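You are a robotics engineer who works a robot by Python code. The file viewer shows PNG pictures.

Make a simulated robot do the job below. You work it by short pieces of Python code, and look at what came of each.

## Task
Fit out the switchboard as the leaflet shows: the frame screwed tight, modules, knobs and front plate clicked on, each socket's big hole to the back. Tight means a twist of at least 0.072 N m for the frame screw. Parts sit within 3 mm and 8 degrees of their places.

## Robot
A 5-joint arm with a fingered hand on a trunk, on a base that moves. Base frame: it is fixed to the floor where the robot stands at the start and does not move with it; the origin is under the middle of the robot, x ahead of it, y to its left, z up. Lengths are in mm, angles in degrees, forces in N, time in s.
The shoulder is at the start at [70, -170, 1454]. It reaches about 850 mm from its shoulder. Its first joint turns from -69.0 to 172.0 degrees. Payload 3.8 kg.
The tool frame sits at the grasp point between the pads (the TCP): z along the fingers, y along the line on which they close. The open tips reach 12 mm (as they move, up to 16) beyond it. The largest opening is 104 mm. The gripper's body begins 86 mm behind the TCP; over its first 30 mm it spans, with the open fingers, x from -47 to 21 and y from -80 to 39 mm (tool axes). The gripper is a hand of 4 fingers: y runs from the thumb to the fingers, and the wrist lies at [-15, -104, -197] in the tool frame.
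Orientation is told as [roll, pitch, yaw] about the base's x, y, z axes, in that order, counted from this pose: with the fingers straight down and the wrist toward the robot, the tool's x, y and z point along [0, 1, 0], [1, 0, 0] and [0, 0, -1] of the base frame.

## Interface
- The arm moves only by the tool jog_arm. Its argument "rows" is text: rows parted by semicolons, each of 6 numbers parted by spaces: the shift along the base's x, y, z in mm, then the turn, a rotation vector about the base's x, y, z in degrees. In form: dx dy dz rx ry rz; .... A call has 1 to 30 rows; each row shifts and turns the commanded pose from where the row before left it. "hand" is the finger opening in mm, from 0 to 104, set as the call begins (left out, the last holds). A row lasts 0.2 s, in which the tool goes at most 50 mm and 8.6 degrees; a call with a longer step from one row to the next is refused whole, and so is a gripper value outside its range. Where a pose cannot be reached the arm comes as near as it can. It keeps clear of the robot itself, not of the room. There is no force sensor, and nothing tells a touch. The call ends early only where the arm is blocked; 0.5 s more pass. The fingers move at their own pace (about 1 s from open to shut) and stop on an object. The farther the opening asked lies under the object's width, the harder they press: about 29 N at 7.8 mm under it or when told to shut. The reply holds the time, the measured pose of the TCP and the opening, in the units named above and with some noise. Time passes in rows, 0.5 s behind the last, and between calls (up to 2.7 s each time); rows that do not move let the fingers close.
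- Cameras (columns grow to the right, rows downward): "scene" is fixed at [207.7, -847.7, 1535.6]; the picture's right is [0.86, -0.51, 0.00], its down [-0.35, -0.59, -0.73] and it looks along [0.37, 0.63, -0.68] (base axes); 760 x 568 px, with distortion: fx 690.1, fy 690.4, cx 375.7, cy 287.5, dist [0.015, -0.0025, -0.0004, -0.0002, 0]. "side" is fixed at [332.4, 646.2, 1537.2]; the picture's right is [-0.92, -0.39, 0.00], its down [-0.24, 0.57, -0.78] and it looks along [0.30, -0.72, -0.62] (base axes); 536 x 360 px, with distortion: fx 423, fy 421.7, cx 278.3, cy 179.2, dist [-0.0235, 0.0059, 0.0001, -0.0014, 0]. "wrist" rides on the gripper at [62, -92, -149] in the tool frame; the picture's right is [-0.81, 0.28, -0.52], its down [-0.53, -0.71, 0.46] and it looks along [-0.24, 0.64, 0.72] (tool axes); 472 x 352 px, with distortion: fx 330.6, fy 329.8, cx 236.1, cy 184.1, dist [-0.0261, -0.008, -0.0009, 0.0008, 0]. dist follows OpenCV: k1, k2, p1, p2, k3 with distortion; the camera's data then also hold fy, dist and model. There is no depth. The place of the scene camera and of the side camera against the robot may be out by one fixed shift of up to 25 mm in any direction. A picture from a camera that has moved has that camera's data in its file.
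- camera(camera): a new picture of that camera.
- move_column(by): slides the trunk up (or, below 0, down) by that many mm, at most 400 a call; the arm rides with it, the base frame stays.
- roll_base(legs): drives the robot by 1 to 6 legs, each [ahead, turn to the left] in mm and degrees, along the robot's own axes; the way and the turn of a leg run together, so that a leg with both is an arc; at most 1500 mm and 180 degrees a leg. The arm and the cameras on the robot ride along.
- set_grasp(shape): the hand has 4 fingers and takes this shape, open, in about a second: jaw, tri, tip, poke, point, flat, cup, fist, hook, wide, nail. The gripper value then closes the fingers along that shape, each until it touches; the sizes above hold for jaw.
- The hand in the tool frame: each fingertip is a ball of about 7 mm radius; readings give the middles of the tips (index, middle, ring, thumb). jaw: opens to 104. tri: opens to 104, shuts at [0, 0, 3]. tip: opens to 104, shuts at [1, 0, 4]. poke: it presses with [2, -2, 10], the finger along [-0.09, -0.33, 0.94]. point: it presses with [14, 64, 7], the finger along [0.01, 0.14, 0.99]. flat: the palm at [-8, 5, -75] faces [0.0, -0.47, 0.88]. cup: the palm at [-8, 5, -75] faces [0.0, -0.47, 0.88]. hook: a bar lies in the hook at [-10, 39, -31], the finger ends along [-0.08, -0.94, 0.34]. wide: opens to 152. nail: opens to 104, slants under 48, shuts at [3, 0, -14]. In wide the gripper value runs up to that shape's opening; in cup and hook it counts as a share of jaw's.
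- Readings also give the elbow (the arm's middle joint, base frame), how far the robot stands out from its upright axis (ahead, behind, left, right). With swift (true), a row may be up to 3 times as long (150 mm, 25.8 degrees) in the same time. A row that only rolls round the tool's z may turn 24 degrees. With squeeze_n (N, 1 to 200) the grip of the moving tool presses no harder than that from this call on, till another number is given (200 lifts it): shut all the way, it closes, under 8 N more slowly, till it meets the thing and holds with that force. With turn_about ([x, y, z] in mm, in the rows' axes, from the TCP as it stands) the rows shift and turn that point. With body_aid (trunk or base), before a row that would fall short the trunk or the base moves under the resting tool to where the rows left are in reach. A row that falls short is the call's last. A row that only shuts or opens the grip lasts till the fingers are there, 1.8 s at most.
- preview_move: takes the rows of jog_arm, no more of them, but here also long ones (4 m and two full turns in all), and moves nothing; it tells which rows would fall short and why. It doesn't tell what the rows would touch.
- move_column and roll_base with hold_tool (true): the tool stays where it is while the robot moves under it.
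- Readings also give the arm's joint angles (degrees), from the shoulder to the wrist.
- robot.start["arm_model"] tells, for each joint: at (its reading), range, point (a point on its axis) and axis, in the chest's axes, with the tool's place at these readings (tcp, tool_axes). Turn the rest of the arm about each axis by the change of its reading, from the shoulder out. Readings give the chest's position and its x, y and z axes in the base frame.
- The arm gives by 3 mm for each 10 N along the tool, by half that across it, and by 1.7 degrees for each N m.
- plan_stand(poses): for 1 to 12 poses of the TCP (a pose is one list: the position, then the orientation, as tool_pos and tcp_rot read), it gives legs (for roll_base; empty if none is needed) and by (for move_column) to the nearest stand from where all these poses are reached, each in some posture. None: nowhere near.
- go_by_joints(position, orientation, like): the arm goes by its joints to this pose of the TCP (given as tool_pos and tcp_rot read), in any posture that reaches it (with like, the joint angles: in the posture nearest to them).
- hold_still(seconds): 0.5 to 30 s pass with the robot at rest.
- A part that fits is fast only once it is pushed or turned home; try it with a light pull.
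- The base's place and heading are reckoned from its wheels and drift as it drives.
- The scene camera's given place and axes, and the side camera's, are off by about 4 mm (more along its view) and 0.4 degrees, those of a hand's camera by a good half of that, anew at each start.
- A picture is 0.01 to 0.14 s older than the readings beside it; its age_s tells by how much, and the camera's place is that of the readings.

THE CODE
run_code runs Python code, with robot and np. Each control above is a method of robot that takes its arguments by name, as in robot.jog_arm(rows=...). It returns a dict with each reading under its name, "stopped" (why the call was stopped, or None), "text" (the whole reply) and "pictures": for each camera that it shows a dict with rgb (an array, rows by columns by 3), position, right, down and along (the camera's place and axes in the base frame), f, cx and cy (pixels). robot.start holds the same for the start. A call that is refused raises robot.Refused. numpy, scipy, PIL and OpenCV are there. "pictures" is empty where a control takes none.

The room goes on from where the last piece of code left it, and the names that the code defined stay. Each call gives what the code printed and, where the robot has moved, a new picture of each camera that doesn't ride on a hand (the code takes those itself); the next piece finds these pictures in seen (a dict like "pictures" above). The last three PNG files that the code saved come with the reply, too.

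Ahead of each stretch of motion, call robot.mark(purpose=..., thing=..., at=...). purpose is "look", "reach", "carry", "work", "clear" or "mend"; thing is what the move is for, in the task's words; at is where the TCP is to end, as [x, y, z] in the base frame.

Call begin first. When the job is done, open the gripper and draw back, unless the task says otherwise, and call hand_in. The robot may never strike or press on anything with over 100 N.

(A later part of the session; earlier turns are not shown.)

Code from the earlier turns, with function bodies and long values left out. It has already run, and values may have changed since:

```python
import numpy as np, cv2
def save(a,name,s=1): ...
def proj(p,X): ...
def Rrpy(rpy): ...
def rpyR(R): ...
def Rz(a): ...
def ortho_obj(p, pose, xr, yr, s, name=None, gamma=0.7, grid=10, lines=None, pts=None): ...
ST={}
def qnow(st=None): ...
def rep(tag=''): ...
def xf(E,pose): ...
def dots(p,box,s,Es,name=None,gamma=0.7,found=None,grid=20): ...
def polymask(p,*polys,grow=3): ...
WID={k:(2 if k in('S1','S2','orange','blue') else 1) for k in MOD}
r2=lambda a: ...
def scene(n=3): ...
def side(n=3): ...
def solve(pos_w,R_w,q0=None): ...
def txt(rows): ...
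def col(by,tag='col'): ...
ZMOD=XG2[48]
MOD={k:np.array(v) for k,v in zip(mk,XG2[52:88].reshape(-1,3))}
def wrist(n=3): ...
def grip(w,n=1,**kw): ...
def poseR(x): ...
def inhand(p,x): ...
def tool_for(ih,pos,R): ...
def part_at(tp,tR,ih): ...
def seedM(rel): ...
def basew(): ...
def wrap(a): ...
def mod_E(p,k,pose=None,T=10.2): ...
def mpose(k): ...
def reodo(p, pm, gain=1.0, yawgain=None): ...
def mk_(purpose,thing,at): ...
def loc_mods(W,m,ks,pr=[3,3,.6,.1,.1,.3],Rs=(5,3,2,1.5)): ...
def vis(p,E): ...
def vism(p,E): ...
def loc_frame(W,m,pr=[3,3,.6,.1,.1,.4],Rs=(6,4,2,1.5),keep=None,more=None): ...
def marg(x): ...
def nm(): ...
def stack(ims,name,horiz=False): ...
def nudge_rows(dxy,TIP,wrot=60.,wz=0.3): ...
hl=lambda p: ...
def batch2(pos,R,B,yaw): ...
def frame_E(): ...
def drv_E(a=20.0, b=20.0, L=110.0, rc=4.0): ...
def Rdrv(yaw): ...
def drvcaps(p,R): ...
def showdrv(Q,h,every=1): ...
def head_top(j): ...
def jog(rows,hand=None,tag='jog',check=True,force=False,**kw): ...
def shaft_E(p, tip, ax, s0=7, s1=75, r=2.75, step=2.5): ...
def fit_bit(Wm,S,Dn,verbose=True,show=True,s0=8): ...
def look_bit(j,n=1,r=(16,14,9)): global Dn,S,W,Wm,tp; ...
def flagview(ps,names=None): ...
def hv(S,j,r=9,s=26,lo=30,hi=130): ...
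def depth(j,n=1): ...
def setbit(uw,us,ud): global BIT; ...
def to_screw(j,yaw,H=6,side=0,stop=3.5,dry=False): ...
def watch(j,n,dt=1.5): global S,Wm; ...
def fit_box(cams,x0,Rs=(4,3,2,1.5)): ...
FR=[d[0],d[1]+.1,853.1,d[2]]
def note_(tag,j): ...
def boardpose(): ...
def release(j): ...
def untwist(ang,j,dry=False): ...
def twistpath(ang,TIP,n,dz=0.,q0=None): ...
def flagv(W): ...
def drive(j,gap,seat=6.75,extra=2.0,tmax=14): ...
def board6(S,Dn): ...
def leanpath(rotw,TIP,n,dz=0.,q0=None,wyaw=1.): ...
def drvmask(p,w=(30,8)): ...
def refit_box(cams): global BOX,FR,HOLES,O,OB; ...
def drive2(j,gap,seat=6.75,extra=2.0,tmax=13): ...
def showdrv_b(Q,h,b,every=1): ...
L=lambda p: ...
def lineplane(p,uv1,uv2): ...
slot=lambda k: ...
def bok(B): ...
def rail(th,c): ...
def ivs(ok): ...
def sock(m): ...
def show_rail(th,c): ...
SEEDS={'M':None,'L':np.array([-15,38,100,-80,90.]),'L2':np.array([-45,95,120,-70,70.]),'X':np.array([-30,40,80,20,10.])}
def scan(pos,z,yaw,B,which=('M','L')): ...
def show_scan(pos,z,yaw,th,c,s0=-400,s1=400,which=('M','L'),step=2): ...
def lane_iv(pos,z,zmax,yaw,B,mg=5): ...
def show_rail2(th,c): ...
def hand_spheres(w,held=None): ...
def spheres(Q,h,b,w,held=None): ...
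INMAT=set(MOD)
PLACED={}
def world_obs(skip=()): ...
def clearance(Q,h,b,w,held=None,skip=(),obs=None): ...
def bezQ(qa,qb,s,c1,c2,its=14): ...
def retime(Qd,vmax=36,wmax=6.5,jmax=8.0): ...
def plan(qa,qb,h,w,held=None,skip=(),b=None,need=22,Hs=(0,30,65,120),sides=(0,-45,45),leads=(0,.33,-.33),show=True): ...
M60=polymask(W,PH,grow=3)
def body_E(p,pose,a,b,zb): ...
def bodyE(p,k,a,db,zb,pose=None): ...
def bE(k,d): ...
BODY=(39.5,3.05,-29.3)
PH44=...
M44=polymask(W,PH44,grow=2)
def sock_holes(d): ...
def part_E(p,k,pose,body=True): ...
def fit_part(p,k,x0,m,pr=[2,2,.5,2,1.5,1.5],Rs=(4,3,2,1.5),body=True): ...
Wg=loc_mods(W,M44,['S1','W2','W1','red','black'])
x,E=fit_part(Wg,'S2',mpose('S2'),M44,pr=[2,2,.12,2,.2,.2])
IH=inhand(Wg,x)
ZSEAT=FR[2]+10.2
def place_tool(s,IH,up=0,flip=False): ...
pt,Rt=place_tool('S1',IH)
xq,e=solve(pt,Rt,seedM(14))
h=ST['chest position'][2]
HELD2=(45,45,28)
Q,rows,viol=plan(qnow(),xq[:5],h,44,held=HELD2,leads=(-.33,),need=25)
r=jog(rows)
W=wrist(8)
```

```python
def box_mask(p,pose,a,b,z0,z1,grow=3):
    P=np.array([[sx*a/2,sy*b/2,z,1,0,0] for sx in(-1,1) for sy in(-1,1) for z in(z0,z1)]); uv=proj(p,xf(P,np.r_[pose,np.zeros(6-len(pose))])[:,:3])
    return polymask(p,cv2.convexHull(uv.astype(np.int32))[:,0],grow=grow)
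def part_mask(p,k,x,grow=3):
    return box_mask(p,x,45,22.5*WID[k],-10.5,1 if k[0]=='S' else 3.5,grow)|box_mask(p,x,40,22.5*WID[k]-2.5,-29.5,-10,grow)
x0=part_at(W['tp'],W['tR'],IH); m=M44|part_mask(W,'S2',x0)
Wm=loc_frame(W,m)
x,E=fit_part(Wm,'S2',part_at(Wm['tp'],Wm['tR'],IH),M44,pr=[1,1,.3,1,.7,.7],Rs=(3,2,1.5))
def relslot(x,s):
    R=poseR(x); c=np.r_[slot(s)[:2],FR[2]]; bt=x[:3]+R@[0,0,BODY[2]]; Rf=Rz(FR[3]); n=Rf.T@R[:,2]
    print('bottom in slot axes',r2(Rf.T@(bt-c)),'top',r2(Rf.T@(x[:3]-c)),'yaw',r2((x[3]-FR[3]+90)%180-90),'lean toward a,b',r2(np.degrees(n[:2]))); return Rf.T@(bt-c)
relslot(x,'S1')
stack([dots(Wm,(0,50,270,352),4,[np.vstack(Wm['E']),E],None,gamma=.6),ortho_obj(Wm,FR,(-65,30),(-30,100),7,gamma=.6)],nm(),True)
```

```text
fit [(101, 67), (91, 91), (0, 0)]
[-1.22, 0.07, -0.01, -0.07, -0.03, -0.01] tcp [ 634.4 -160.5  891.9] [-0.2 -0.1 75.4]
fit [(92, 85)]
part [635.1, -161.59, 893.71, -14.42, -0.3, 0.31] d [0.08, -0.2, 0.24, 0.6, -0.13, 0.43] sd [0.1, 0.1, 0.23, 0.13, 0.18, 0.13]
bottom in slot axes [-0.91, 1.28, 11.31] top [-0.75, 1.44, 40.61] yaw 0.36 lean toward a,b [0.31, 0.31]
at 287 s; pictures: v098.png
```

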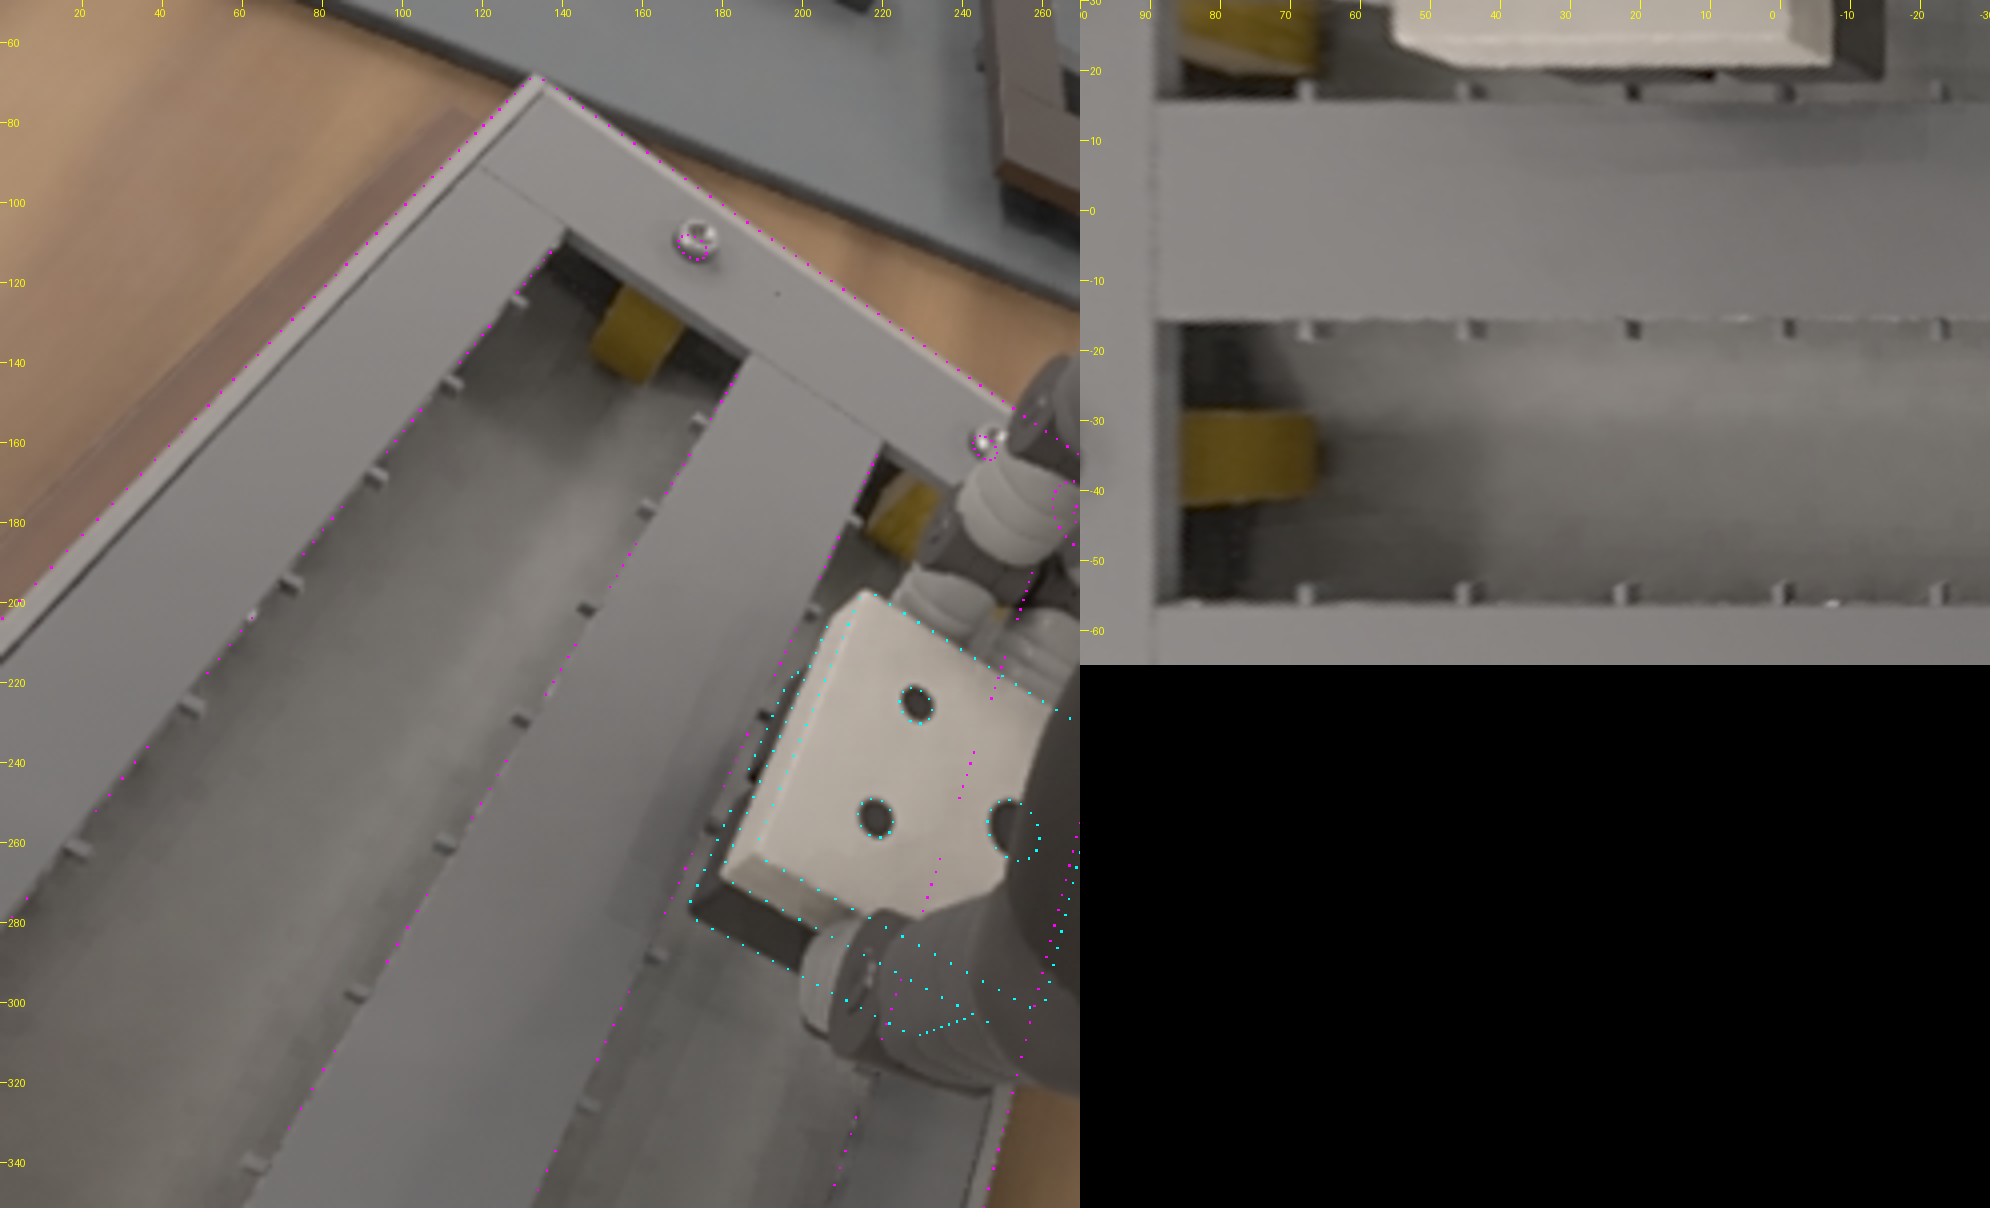

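```python
IH=inhand(Wm,x); reodo(W,Wm,0.7,0.2)
def frame_mask(W):
    m=np.zeros_like(M44)
    for s,k in PLACED.items(): m|=box_mask(W,np.r_[slot(s)[:2],ZSEAT,FR[3]],45,22.5*WID[k],-10.5,1 if k[0]=='S' else 3.5,2)
    return m
def look_slot(k,s,hm,n=6,upd_ih=True,pic=False,pr=[1,1,.3,1,.7,.7]):
    global W,Wm,IH,xp
    W=wrist(n); x0=part_at(W['tp'],W['tR'],IH); m=hm|part_mask(W,k,x0)|frame_mask(W)
    more=[]
    for s2,k2 in PLACED.items():
        if s2 in SEEN:
            e=vis(W,xf(mod_E(W,k2,SEEN[s2]),SEEN[s2]))
            if len(e): more.append((e,k2))
    Wm=loc_frame(W,m,pr=[3,3,.5,.1,.1,.4],Rs=(4,2,1.5))
    xp,E=fit_part(Wm,k,part_at(Wm['tp'],Wm['tR'],IH),hm,pr=pr,Rs=(3,2,1.5),body=part_at(Wm['tp'],Wm['tR'],IH)[2]>FR[2]+29.3)
    if upd_ih: IH=inhand(Wm,xp)
    e=relslot(xp,s)
    if pic: dots(Wm,(130,150,290,330),6,[np.vstack(Wm['E']),E],nm(),gamma=.6)
    return e
SEEN={}
def nudge_slot(e):
    d=Rz(FR[3])@np.r_[-e[0],-e[1],0]; rows,dq,dt=nudge_rows(d[:2],IH[0]+[0,0,29.3]); print('nudge',r2(d),r2(rows),'dz',r2(dt[2])); jog(rows); return dt[2]
e=relslot(x,'S1'); dz=nudge_slot(e); col(2.2-e[2]-dz); rep()
e=look_slot('S2','S1',M44,pic=True)
```

```text
bottom in slot axes [-0.91, 1.28, 11.31] top [-0.75, 1.44, 40.61] yaw 0.36 lean toward a,b [0.31, 0.31]
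nudge [0.55, -1.47, 0.0] [[0.57, -1.44, -1.25, -0.06, 0.03, -0.09]] dz -1.25
 t 288.4 tcp [633.0, -158.7, 881.8] [-0.2, -0.2, 75.8] gap 35.8 q [-49.6 115.3  99.9  -0.6 104. ] h 1230.5 base [  37.9 -375.9   61.5] model err [ 0.2 -1.9 -1.2] [-0.02, 0.01, -0.02] 
fit [(105, 72), (92, 92), (0, 0)]
[0.27, 1.88, 0.86, -0.01, 0.0, -0.03] tcp [ 635.2 -162.5  882.5] [-0.2 -0.1 75.3]
fit [(93, 87)]
part [635.87, -163.57, 884.39, -14.37, -0.2, 0.43] d [-0.04, -0.06, 0.16, 0.08, 0.07, 0.1] sd [0.1, 0.1, 0.23, 0.12, 0.18, 0.12]
bottom in slot axes [0.27, -0.38, 1.99] top [0.49, -0.28, 31.29] yaw 0.4 lean toward a,b [0.43, 0.2]
at 288 s; pictures: scene, side, v099.png
```

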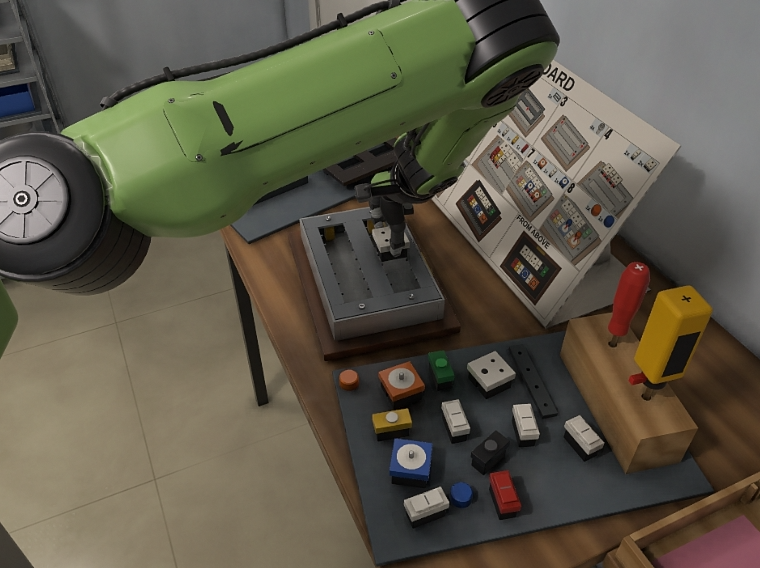

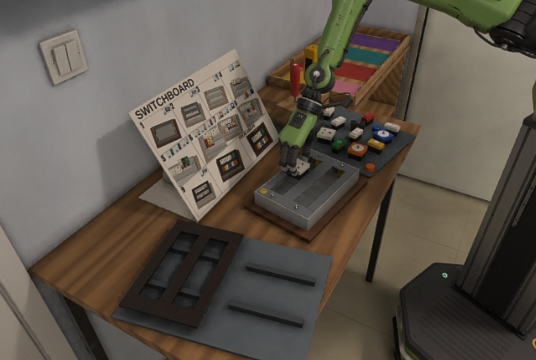

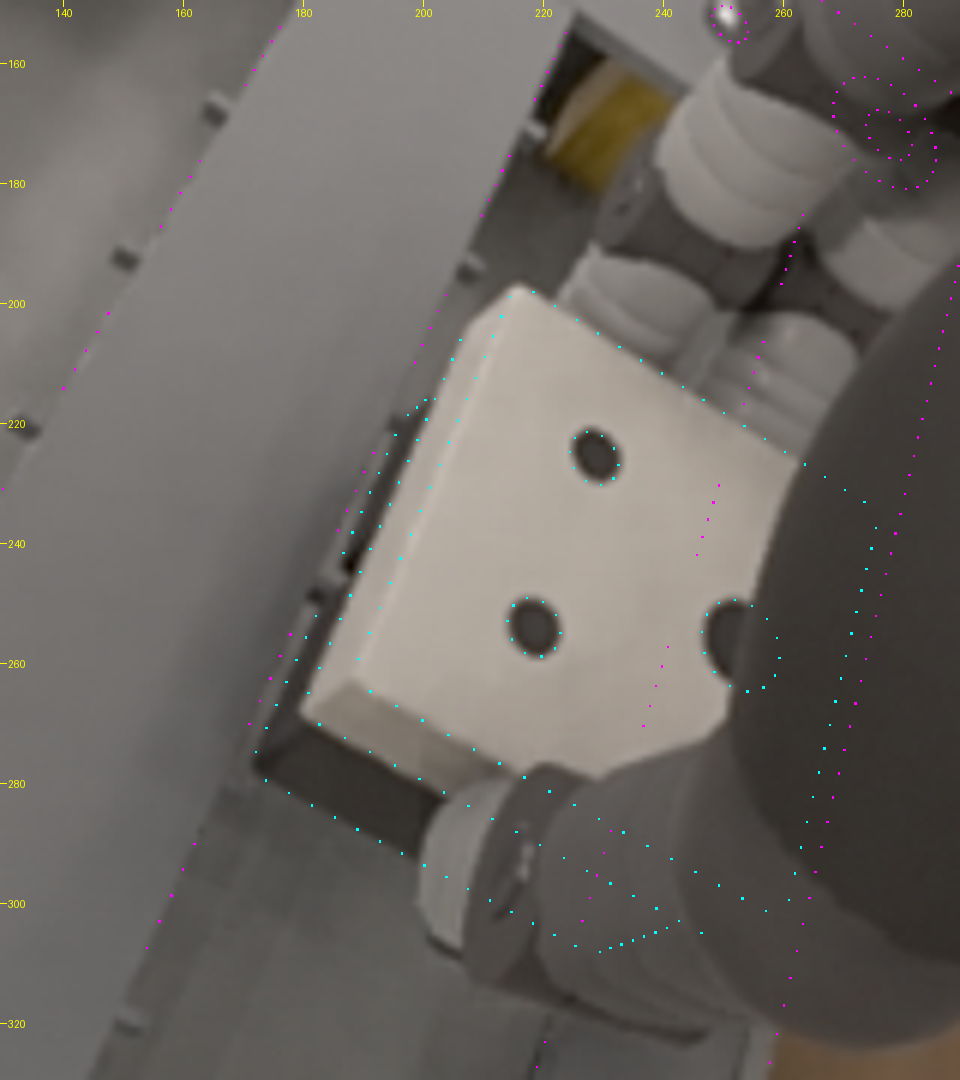

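```python
def stat(tag=''):
    print(tag,'t',ST['clock'],'z',ST['tool_pos'][2],'rot',ST['tcp_rot'],'gap',ST['finger_gap'],'tips',ST['fingertips'][0],ST['fingertips'][1],ST['fingertips'][3],'trunk',ST['trunk travel left (down, up)'][1])
stat('start')
col(-6); stat('in'); e=look_slot('S2','S1',M44,n=4,upd_ih=False)
if e[2]<-2.5:
    col(-(e[2]+19.1)+1.0); stat('near'); e=look_slot('S2','S1',M44,n=6,upd_ih=False,pic=True)
```

```text
start t 288.4 z 881.8 rot [-0.2, -0.2, 75.8] gap 35.8 tips [9.5, 24.1, 4.4] [-9.6, 25.5, 3.9] [-0.1, -29.4, 3.4] trunk 258.0
in t 289.2 z 876.0 rot [-0.2, -0.3, 75.8] gap 35.8 tips [9.5, 24.1, 4.4] [-9.6, 25.5, 3.9] [1.5, -28.9, 2.5] trunk 264.0
fit [(104, 69), (90, 90), (0, 0)]
[-1.0, 1.16, 0.56, -0.06, -0.01, -0.06] tcp [ 635.5 -162.2  876.4] [-0.3 -0.2 75.4]
fit [(72, 68)]
part [635.68, -163.21, 878.48, -15.38, -0.01, 0.17] d [-0.5, 0.08, 0.12, -1.04, 0.15, -0.2] sd [0.11, 0.13, 0.23, 0.15, 0.33, 0.27]
bottom in slot axes [0.13, 0.02, -3.92] top [0.22, 0.02, 25.38] yaw -0.6 lean toward a,b [0.17, 0.01]
near t 290.1 z 864.9 rot [-0.4, -0.4, 75.7] gap 36.7 tips [8.1, 24.1, 4.5] [-9.2, 23.9, 2.4] [1.5, -28.9, 2.5] trunk 278.0
fit [(102, 76), (89, 89), (0, 0)]
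[0.08, 0.69, 0.79, -0.06, 0.03, 0.03] tcp [ 635.6 -161.4  865.1] [-0.4 -0.3 75.4]
fit [(71, 65)]
part [635.9, -162.55, 867.4, -15.61, 0.22, -0.54] d [-0.36, -0.01, 0.35, -1.25, 0.29, -0.8] sd [0.11, 0.14, 0.24, 0.16, 0.37, 0.28]
bottom in slot axes [0.54, 0.83, -14.99] top [0.26, 0.72, 14.3] yaw -0.83 lean toward a,b [-0.54, -0.21]
at 290 s; pictures: scene, side, v100.png
```

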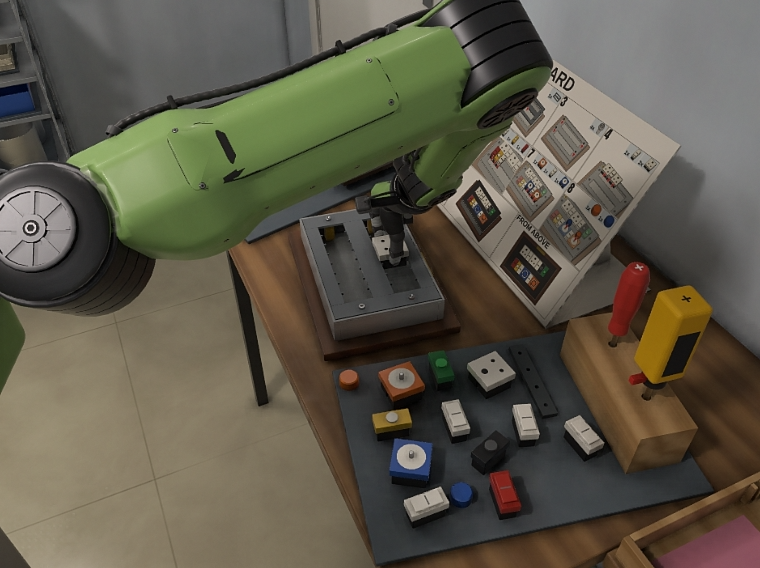

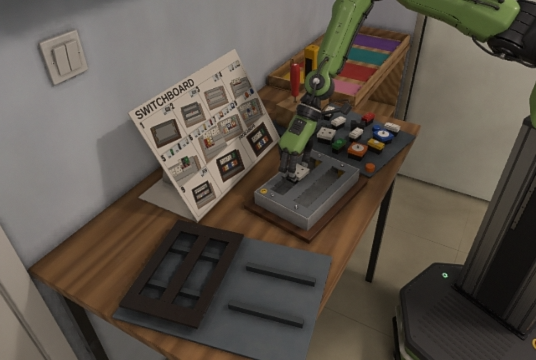

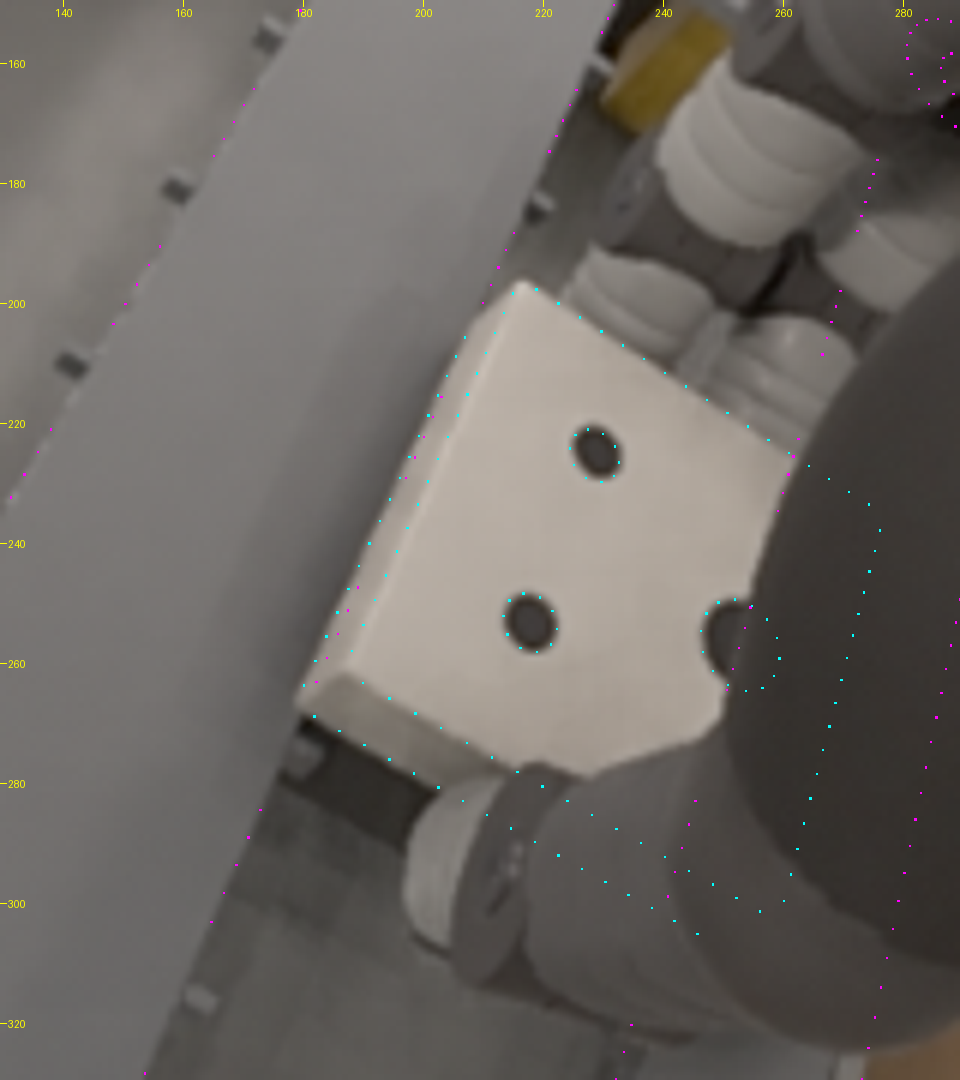

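```python
robot.mark(**mk_('work','socket module',Wm['tp']-[0,0,4]))
col(-4); stat('press'); e=look_slot('S2','S1',M44,n=4,upd_ih=False,pr=[1,1,1,1,.7,.7],pic=True)
```

```text
press t 290.8 z 861.2 rot [-0.3, -0.3, 75.7] gap 36.9 tips [8.0, 23.9, 3.4] [-9.2, 23.9, 2.4] [1.1, -29.9, 1.1] trunk 282.0
fit [(99, 73), (89, 89), (0, 0)]
[0.55, 0.94, 0.07, -0.06, -0.06, -0.13] tcp [ 635.3 -160.9  860.5] [-0.3 -0.2 75.3]
fit [(69, 65)]
part [635.71, -162.76, 863.6, -15.11, -0.05, -0.37] d [-0.21, -0.75, 1.18, -0.67, 0.04, -0.65] sd [0.16, 0.18, 0.35, 0.16, 0.38, 0.27]
bottom in slot axes [0.33, 0.44, -18.8] top [0.14, 0.46, 10.5] yaw -0.33 lean toward a,b [-0.37, 0.05]
at 291 s; pictures: scene, side, v101.png
```

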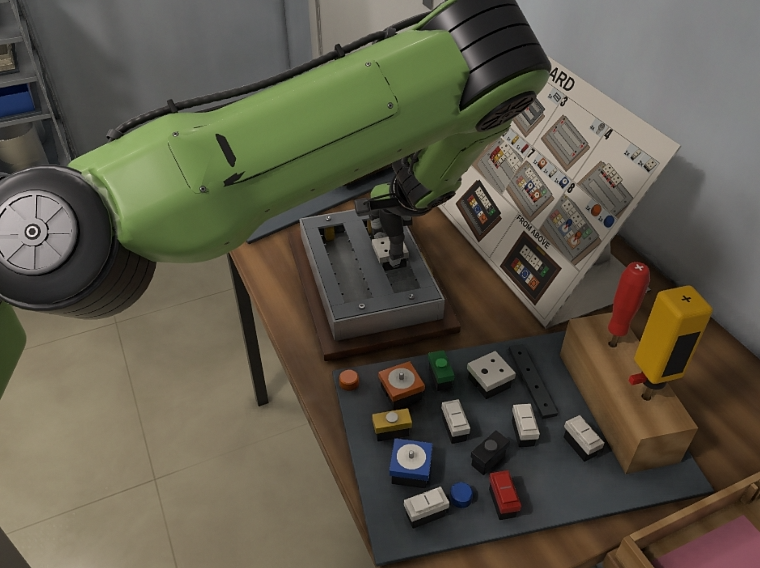

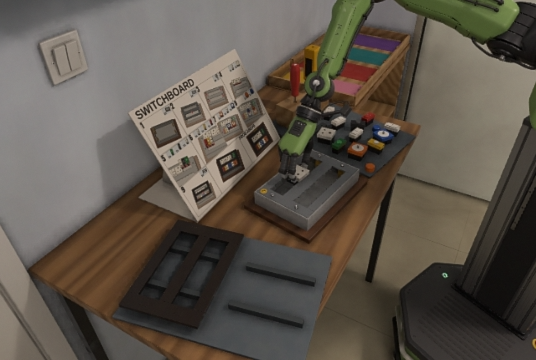

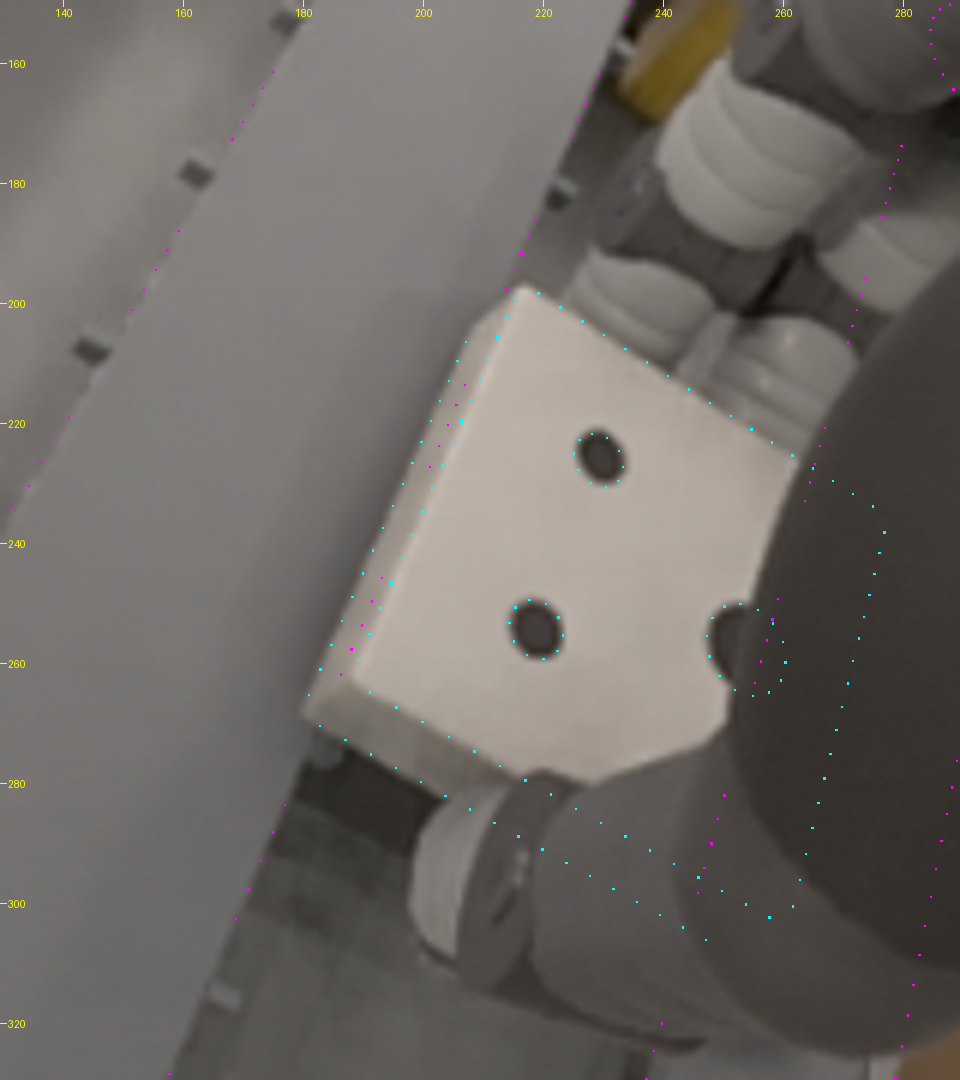

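```python
col(-3); stat('press'); e=look_slot('S2','S1',M44,n=4,upd_ih=False,pr=[1,1,1,1,.7,.7],pic=True)
```

```text
press t 291.4 z 860.7 rot [-0.4, -0.5, 75.7] gap 37.2 tips [8.0, 23.9, 3.4] [-9.2, 23.9, 2.4] [-0.1, -29.8, 2.4] trunk 285.0
fit [(100, 73), (89, 89), (0, 0)]
[0.39, 0.52, -0.3, -0.09, -0.01, -0.06] tcp [ 635.1 -160.9  860.1] [-0.4 -0.4 75.2]
fit [(69, 64)]
part [635.75, -162.81, 863.42, -15.11, 0.12, -0.39] d [0.05, -0.76, 1.35, -0.61, 0.06, -0.57] sd [0.16, 0.19, 0.37, 0.16, 0.36, 0.27]
bottom in slot axes [0.39, 0.49, -18.98] top [0.19, 0.43, 10.32] yaw -0.33 lean toward a,b [-0.39, -0.12]
at 291 s; pictures: scene, side, v102.png
```

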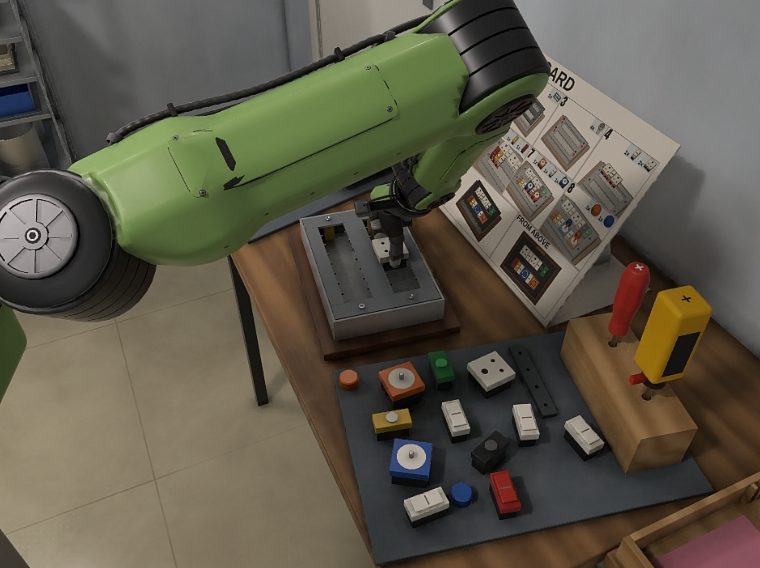

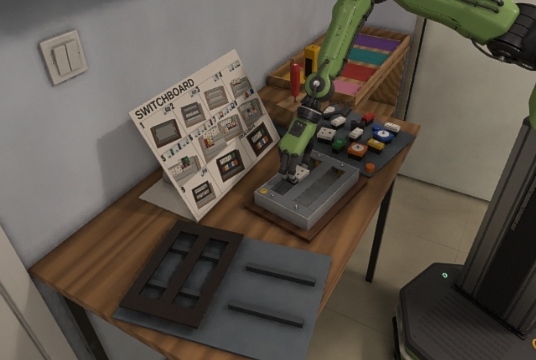

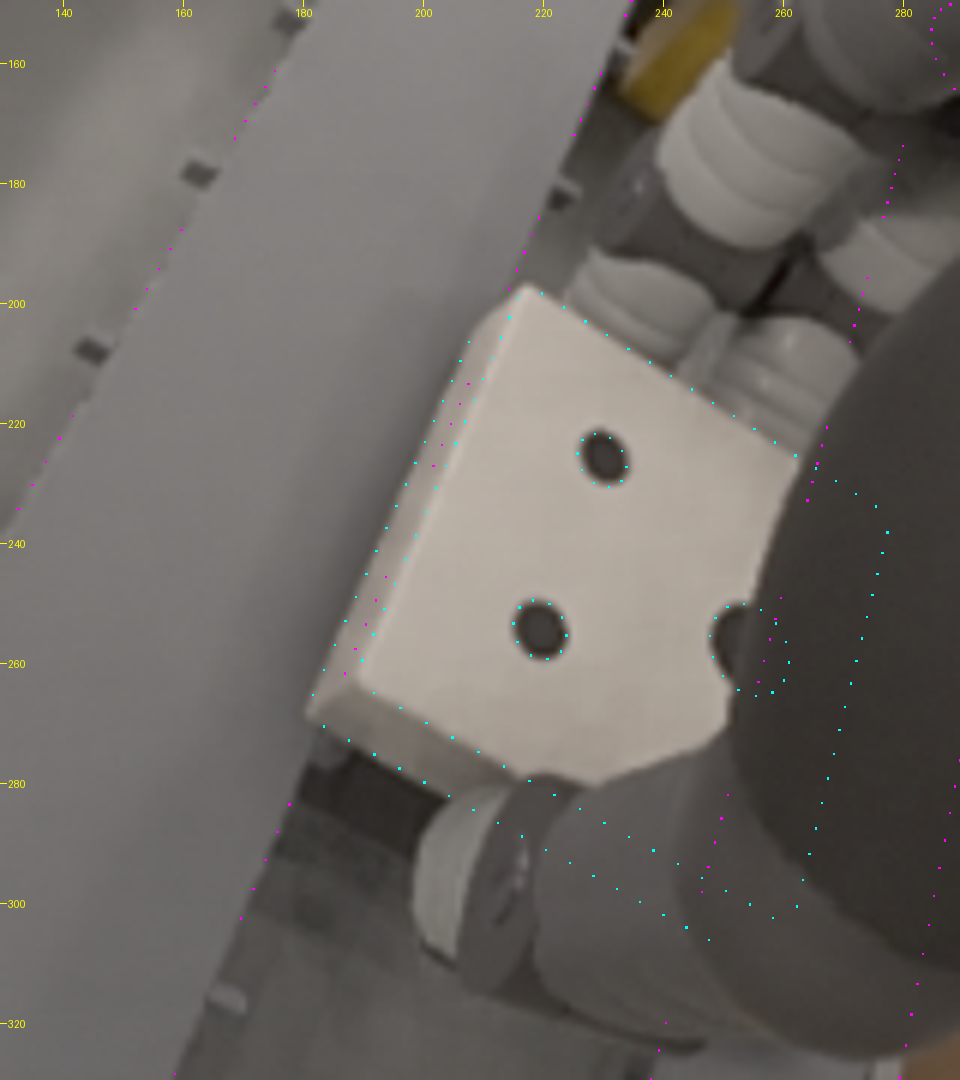

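```python
col(4.6); stat('unload')
grip(0,1,squeeze_n=1.5)
col(3.2); stat('pull'); 
W=wrist(6); xs=np.r_[slot('S1')[:2],ZSEAT,FR[3]]; m=M44|part_mask(W,'S2',xs); Wm=loc_frame(W,m,pr=[3,3,.5,.1,.1,.4],Rs=(4,2,1.5))
xp,E=fit_part(Wm,'S2',xs,polymask(W,PH44,grow=5),pr=[.5,.5,2,1,.7,.7],Rs=(4,3,2,1.5),body=False); relslot(xp,'S1')
dots(Wm,(130,150,290,330),6,[np.vstack(Wm['E']),E],nm(),gamma=.6)
```

```text
unload t 292.3 z 861.5 rot [-0.2, -0.4, 75.8] gap 37.0 tips [7.9, 25.2, 3.8] [-9.5, 24.0, 3.8] [-0.1, -29.8, 2.4] trunk 281.0
grip 0 gap 37.8 tips [[9.1, 25.2, 4.4], [-9.2, 24.8, 4.5], [-25.0, -4.9, -65.8], [0.9, -30.0, 2.9]] t 293.0
pull t 293.7 z 861.9 rot [-0.1, -0.2, 75.8] gap 38.7 tips [8.9, 26.5, 3.6] [-8.1, 26.1, 4.3] [0.9, -30.0, 2.9] trunk 278.0
fit [(102, 77), (89, 89), (0, 0)]
[-0.43, 1.05, 0.55, -0.04, -0.03, -0.11] tcp [ 635.3 -162.1  862.3] [-0.2 -0.1 75.4]
fit [(67, 65)]
part [635.43, -163.06, 864.32, -15.11, -0.08, -0.33] d [-0.03, 0.12, 1.02, -0.33, -0.08, -0.33] sd [0.17, 0.19, 0.39, 0.17, 0.42, 0.29]
bottom in slot axes [0.11, 0.07, -18.08] top [-0.06, 0.11, 11.22] yaw -0.33 lean toward a,b [-0.33, 0.08]
at 294 s; pictures: scene, side, v103.png
```

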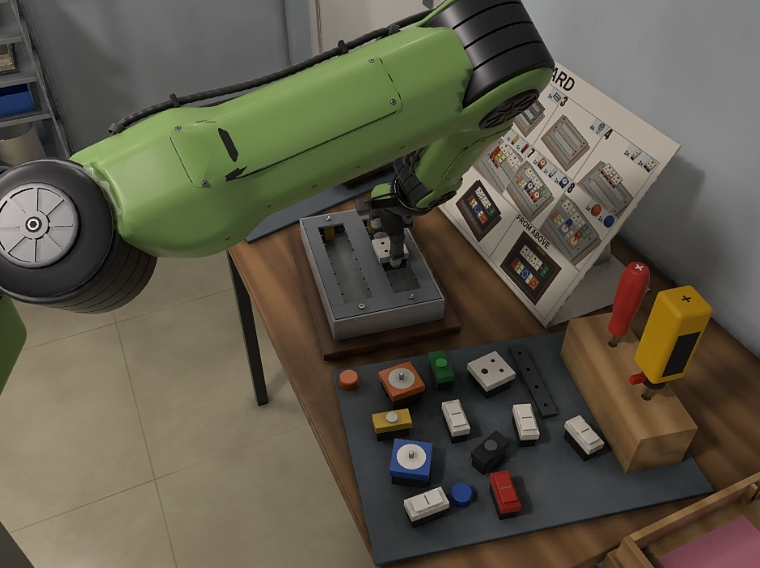

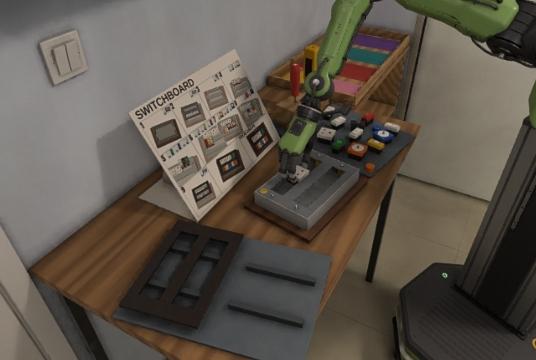

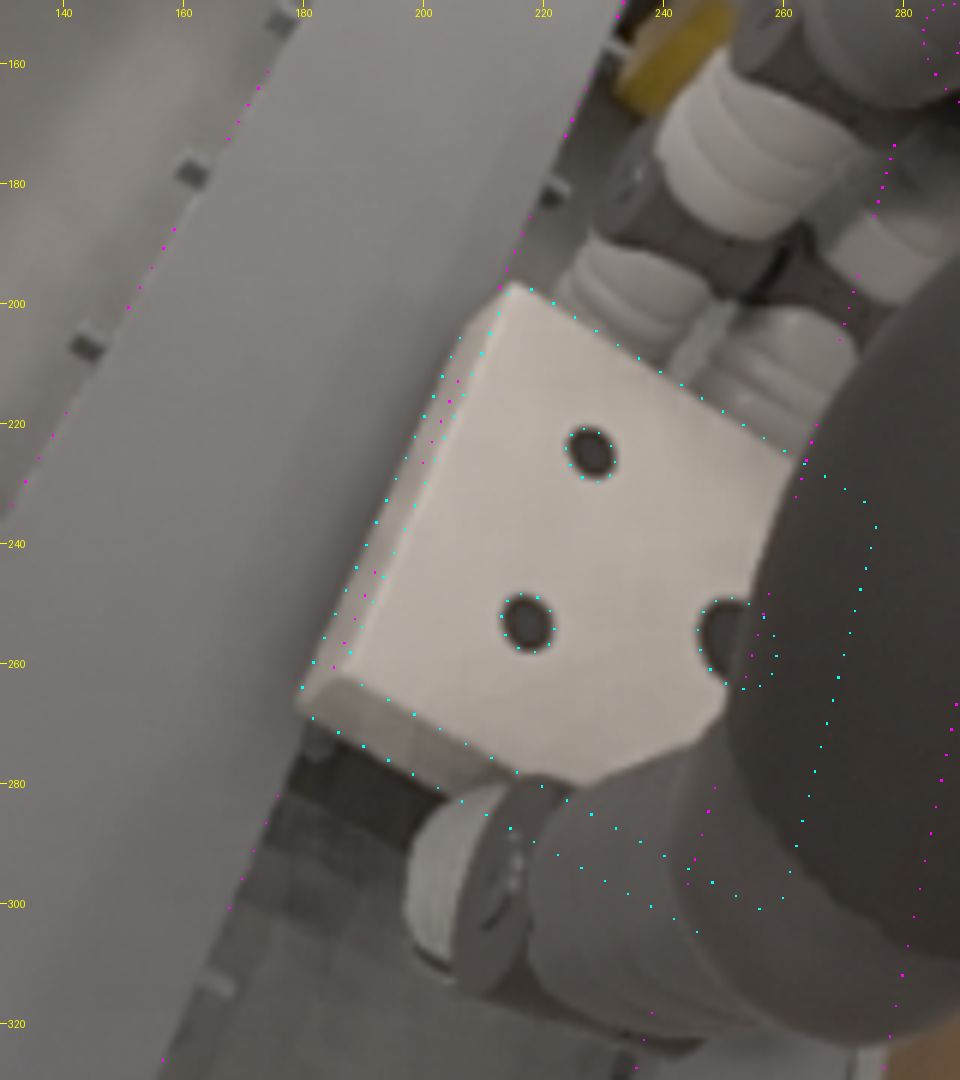

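```python
Wa_=Wm
col(3.2); stat('pull')
def check_seat(k,s,hm,flip=False,pic=True,n=6):
    global W,Wm,xp
    W=wrist(n); xs=np.r_[slot(s)[:2],ZSEAT,FR[3]+180*flip]; m=hm|part_mask(W,k,xs)|frame_mask(W); Wm=loc_frame(W,m,pr=[3,3,.5,.1,.1,.4],Rs=(4,2,1.5))
    xp,E=fit_part(Wm,k,xs,hm,pr=[.35,.35,2,1,.7,.7],Rs=(5,3,2,1.5),body=False); relslot(xp,s)
    if pic: dots(Wm,(130,150,290,330),6,[np.vstack(Wm['E']),E],nm(),gamma=.6)
    return xp[2]-FR[2]
M44g=polymask(W,PH44,grow=5)
check_seat('S2','S1',M44g); S=scene(8); Dn=side(8); board6(S,Dn)
```

```text
pull t 294.4 z 865.9 rot [-0.1, -0.2, 75.8] gap 37.8 tips [8.4, 26.7, 4.2] [-7.8, 26.8, 4.9] [0.8, -29.6, 4.5] trunk 274.0
fit [(104, 79), (88, 88), (0, 0)]
[-0.35, 1.05, -0.18, -0.05, -0.04, -0.02] tcp [ 635.3 -162.8  865.7] [-0.2 -0.1 75.4]
fit [(70, 67)]
part [635.47, -163.12, 864.17, -15.06, -0.05, -0.41] d [0.01, 0.06, 0.87, -0.28, -0.05, -0.41] sd [0.14, 0.16, 0.33, 0.16, 0.38, 0.28]
bottom in slot axes [0.21, 0.03, -18.23] top [-0.0, 0.06, 11.07] yaw -0.28 lean toward a,b [-0.41, 0.06]
Traceback (most recent call last):
  File "code226", line 11, in <module>
    check_seat('S2','S1',M44g); S=scene(8); Dn=side(8); board6(S,Dn)
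                                  ~~~~~^^^
  File "code19", line 5, in scene
    def scene(n=3): q=dict(CS); q.pop('lin',None); q['rgb']=shot('scene',n)['rgb']; return q
                      ~~~~^^^^
TypeError: cannot convert dictionary update sequence element #0 to a sequence
at 294 s; pictures: scene, side, v104.png
```

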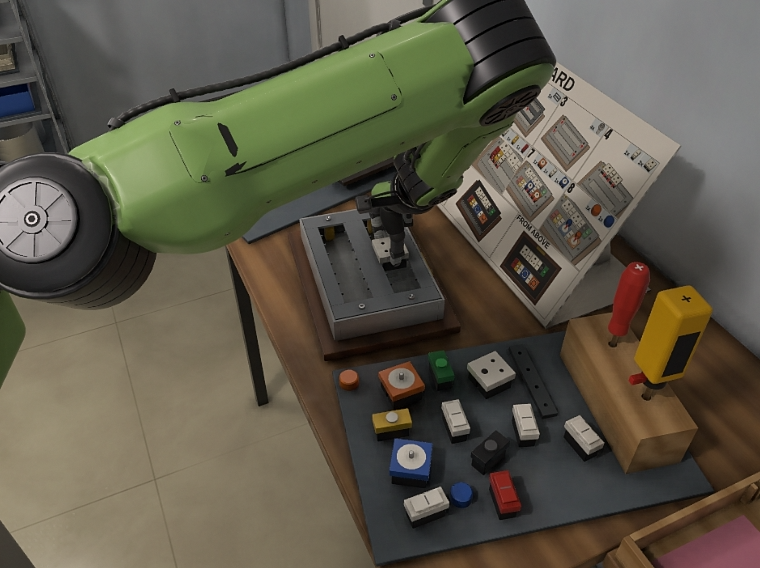

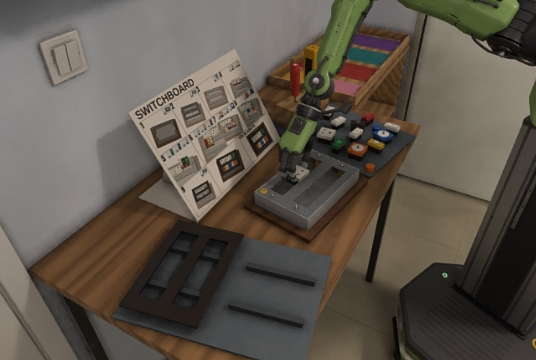

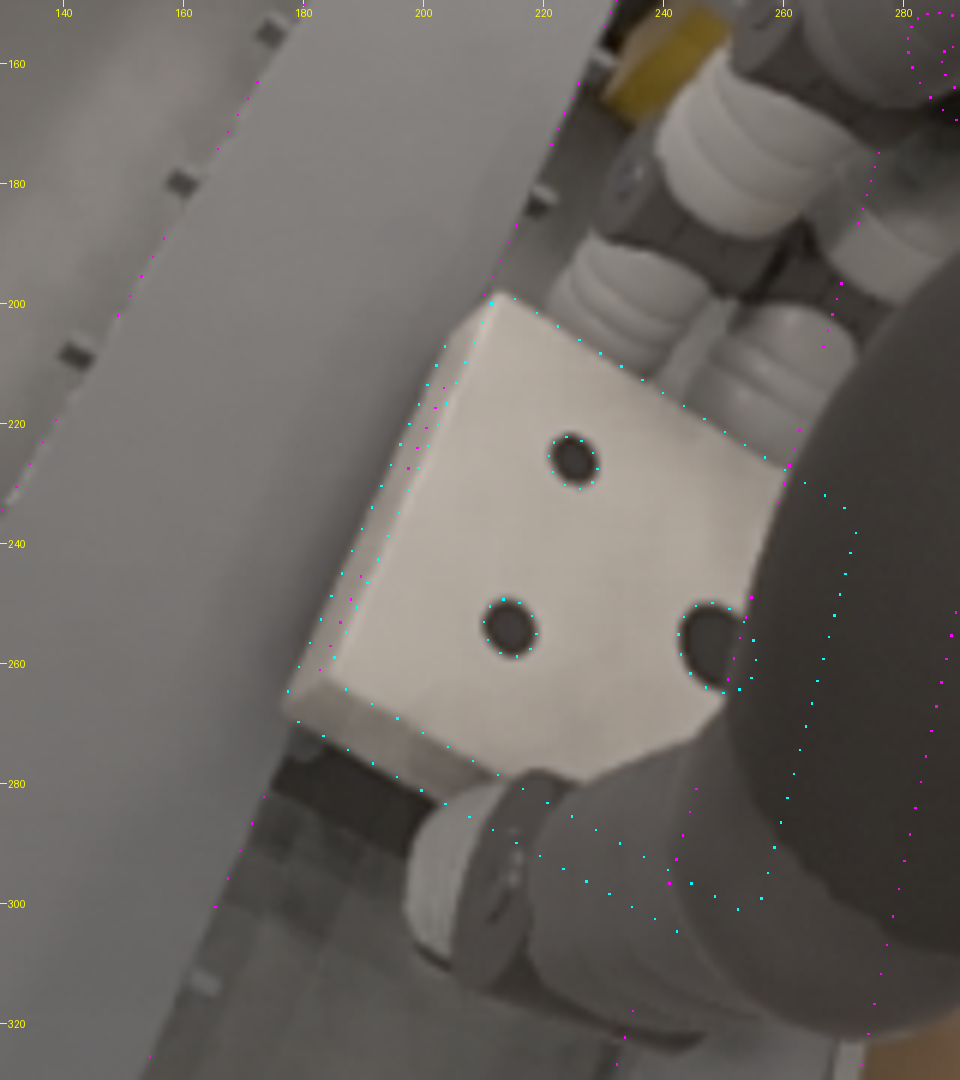

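```python
CS={k:v for k,v in S.items() if k not in ('rgb','lin')}; print(CS.keys())
import types
mine=set('TH BB F A U Ub KN TASK TASK2 SEEDS L N X a d ss keys order res need cov slot rail scan plan stat sock V Eb E x h FB FY xy mx inv cnt sig vals BODY PH IH SEEN PLACED INMAT DRV B2 D2 ax tp bt b0 R CS okb XMAX bok ivs ks n0 dS m e pt Rt xq xs xp dz viol clearance spheres retime bezQ M60 M44 relslot box_mask bodyE part_E tgt BHa z0 h0 t0 i j k b y yw th c sd H ims Q rows dq dt dh xa xb ok'.split())
def gnames(co):
    s=set(co.co_names)
    for c_ in co.co_consts:
        if isinstance(c_,types.CodeType): s|=gnames(c_)
    return s
for n_,f_ in list(globals().items()):
    if isinstance(f_,types.FunctionType) and f_.__code__.co_filename.startswith('code') and int(f_.__code__.co_filename[4:])<195:
        u_=gnames(f_.__code__)&mine
        if u_: print(n_,f_.__code__.co_filename,u_)
S=scene(8); Dn=side(8); board6(S,Dn)
```

```text
dict_keys(['position', 'right', 'down', 'along', 'f', 'cx', 'cy', 'fy', 'dist', 'model', 'age_s', 'r', 'lin_id'])
edgefit code18 {'inv'}
scene code19 {'CS'}
summ2 code29 {'B2'}
toolclear code30 {'DRV'}
look0 code127 {'tp'}
look_bit code147 {'tp'}
L code193 {'a', 'BHa', 'tp'}
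board6 [0.09, 0.27, -0.27, 0.03, 0.02, -0.13] [0.06, 0.1, 0.09, 0.04, 0.04, 0.07]
at 294 s; pictures: none, as the robot has not moved
```

```python
PLACED['S1']='S2'
yw=wrap(MOD['S1'][2]+180); pg=np.r_[MOD['S1'][:2],ZMOD+1.0]+Rrpy([0,0,yw])@[0.4,1.0,0]
xg,e=solve(pg,Rrpy([0,0,yw]),SEEDS['L']); print(xg,e,marg(xg),basew())
robot.mark(**mk_('clear','socket module',Wm['tp']+[0,0,xg[5]+32-ST['chest position'][2]]))
grip(58,1,squeeze_n=18)
col(xg[5]+32-ST['chest position'][2]); rep()
h=ST['chest position'][2]
Q,rows,viol=plan(qnow(),xg[:5],h,58,show=2)
```

```text
[ -26.9   42.3   78.1  -40.6   86.  1451.8] 0.0006839215464228197 39.09345059930442 [  39.1 -376.5   61.2]
grip 58 gap 59.5 tips [[8.8, 35.8, 4.2], [-8.2, 35.7, 4.7], [-24.8, -6.7, -56.0], [-0.1, -36.7, 2.5]] t 295.6
 t 299.0 tcp [632.0, -157.9, 1136.7] [-0.1, -0.2, 75.8] gap 58.8 q [-49.6 115.1  99.9  -0.6 103.8] h 1484.0 base [  36.5 -376.    61.5] model err [ 0.3 -0.2  0.4] [-0.01, 0.16, -0.04] 
plan (0, 0, 30, 30) viol 0.0 rows 15 maxstep 29 mm 6.5 deg 6.6 joint
   0 [ 634. -164. 1136.] tilt 0 [-50. 115. 100.  -1. 104.] 261 tip S2
   2 [ 636. -189. 1117.] tilt 3 [-48. 106. 102.  -6. 101.] 243 tip S2
   4 [ 638. -223. 1088.] tilt 6 [-47.  95. 104. -13.  98.] 216 tip S2
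   6 [ 640. -262. 1052.] tilt 8 [-45.  82. 104. -21.  95.] 183 tip box
   8 [ 641. -303. 1011.] tilt 9 [-42.  69. 101. -27.  92.] 147 tip box
   10 [ 640. -341.  966.] tilt 8 [-38.  58.  96. -33.  90.] 111 tip box
   12 [ 639. -376.  923.] tilt 5 [-34.  50.  89. -37.  88.] 74 tip green
   14 [ 637. -404.  884.] tilt 1 [-29.  44.  82. -40.  87.] 38 tip green
   15 [ 636. -415.  869.] tilt 0 [-27.  42.  78. -41.  86.] 24 tip S1
at 299 s; pictures: scene, side
```

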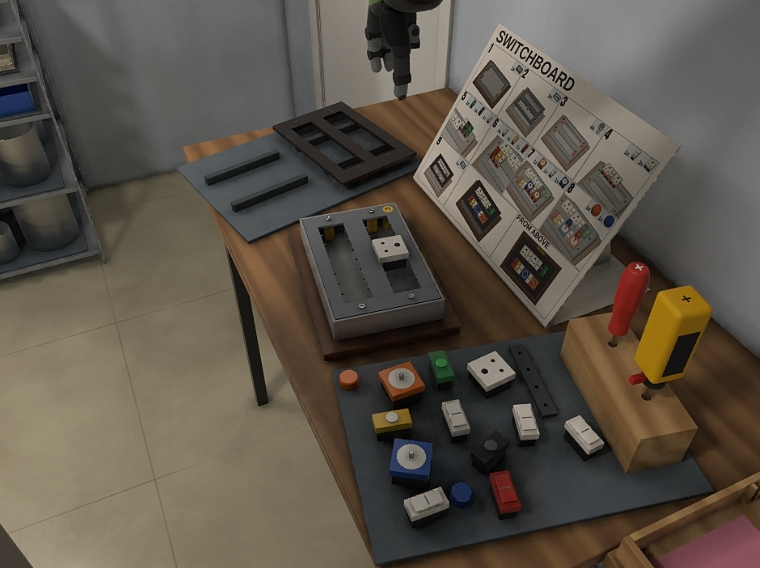

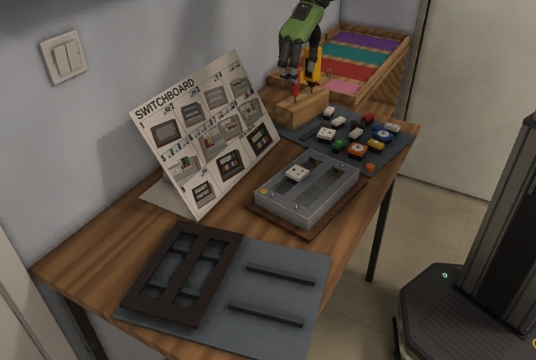

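```python
robot.mark(**mk_('reach','socket module',pg))
r=jog(rows); rep()
W=wrist(6); save(W,'w_now.png',2)
def seen_mods(W,m,ks=None):
    o=[]
    for k in (ks or INMAT):
        uv=proj(W,mpose(k)[:3])[0]
        if vism(W,mpose(k)[None,:3])[0] and 0<uv[0]<472 and 0<uv[1]<352 and k!='black': o.append(k)
    return o
ks=seen_mods(W,M60); print(ks); Wm=loc_mods(W,M60,ks); print('off',r2(Wm['tR'].T@(np.r_[MOD['S1'][:2],ZMOD]-Wm['tp'])))
```

```text
t 302.6 tcp [636.8, -406.0, 868.3] [0.1, 0.0, -0.9] gap 58.8 q [-26.3  41.9  77.5 -40.4  85.4] h 1486.0 base [  38.  -375.    61.5] model err [-0.6 -0.4 -0.7] [0.03, -0.08, 0.09] 
['S1', 'green', 'W3', 'W2']
fit [(70, 67), (56, 47), (60, 56), (22, 22)]
[1.0, 1.39, 0.18, 0.03, 0.06, -0.0] tcp [ 638.4 -410.4  868. ] [ 0.1  0.1 -1.3]
off [-3.4, -1.11, 32.19]
at 303 s; pictures: scene, side, w_now.png
```

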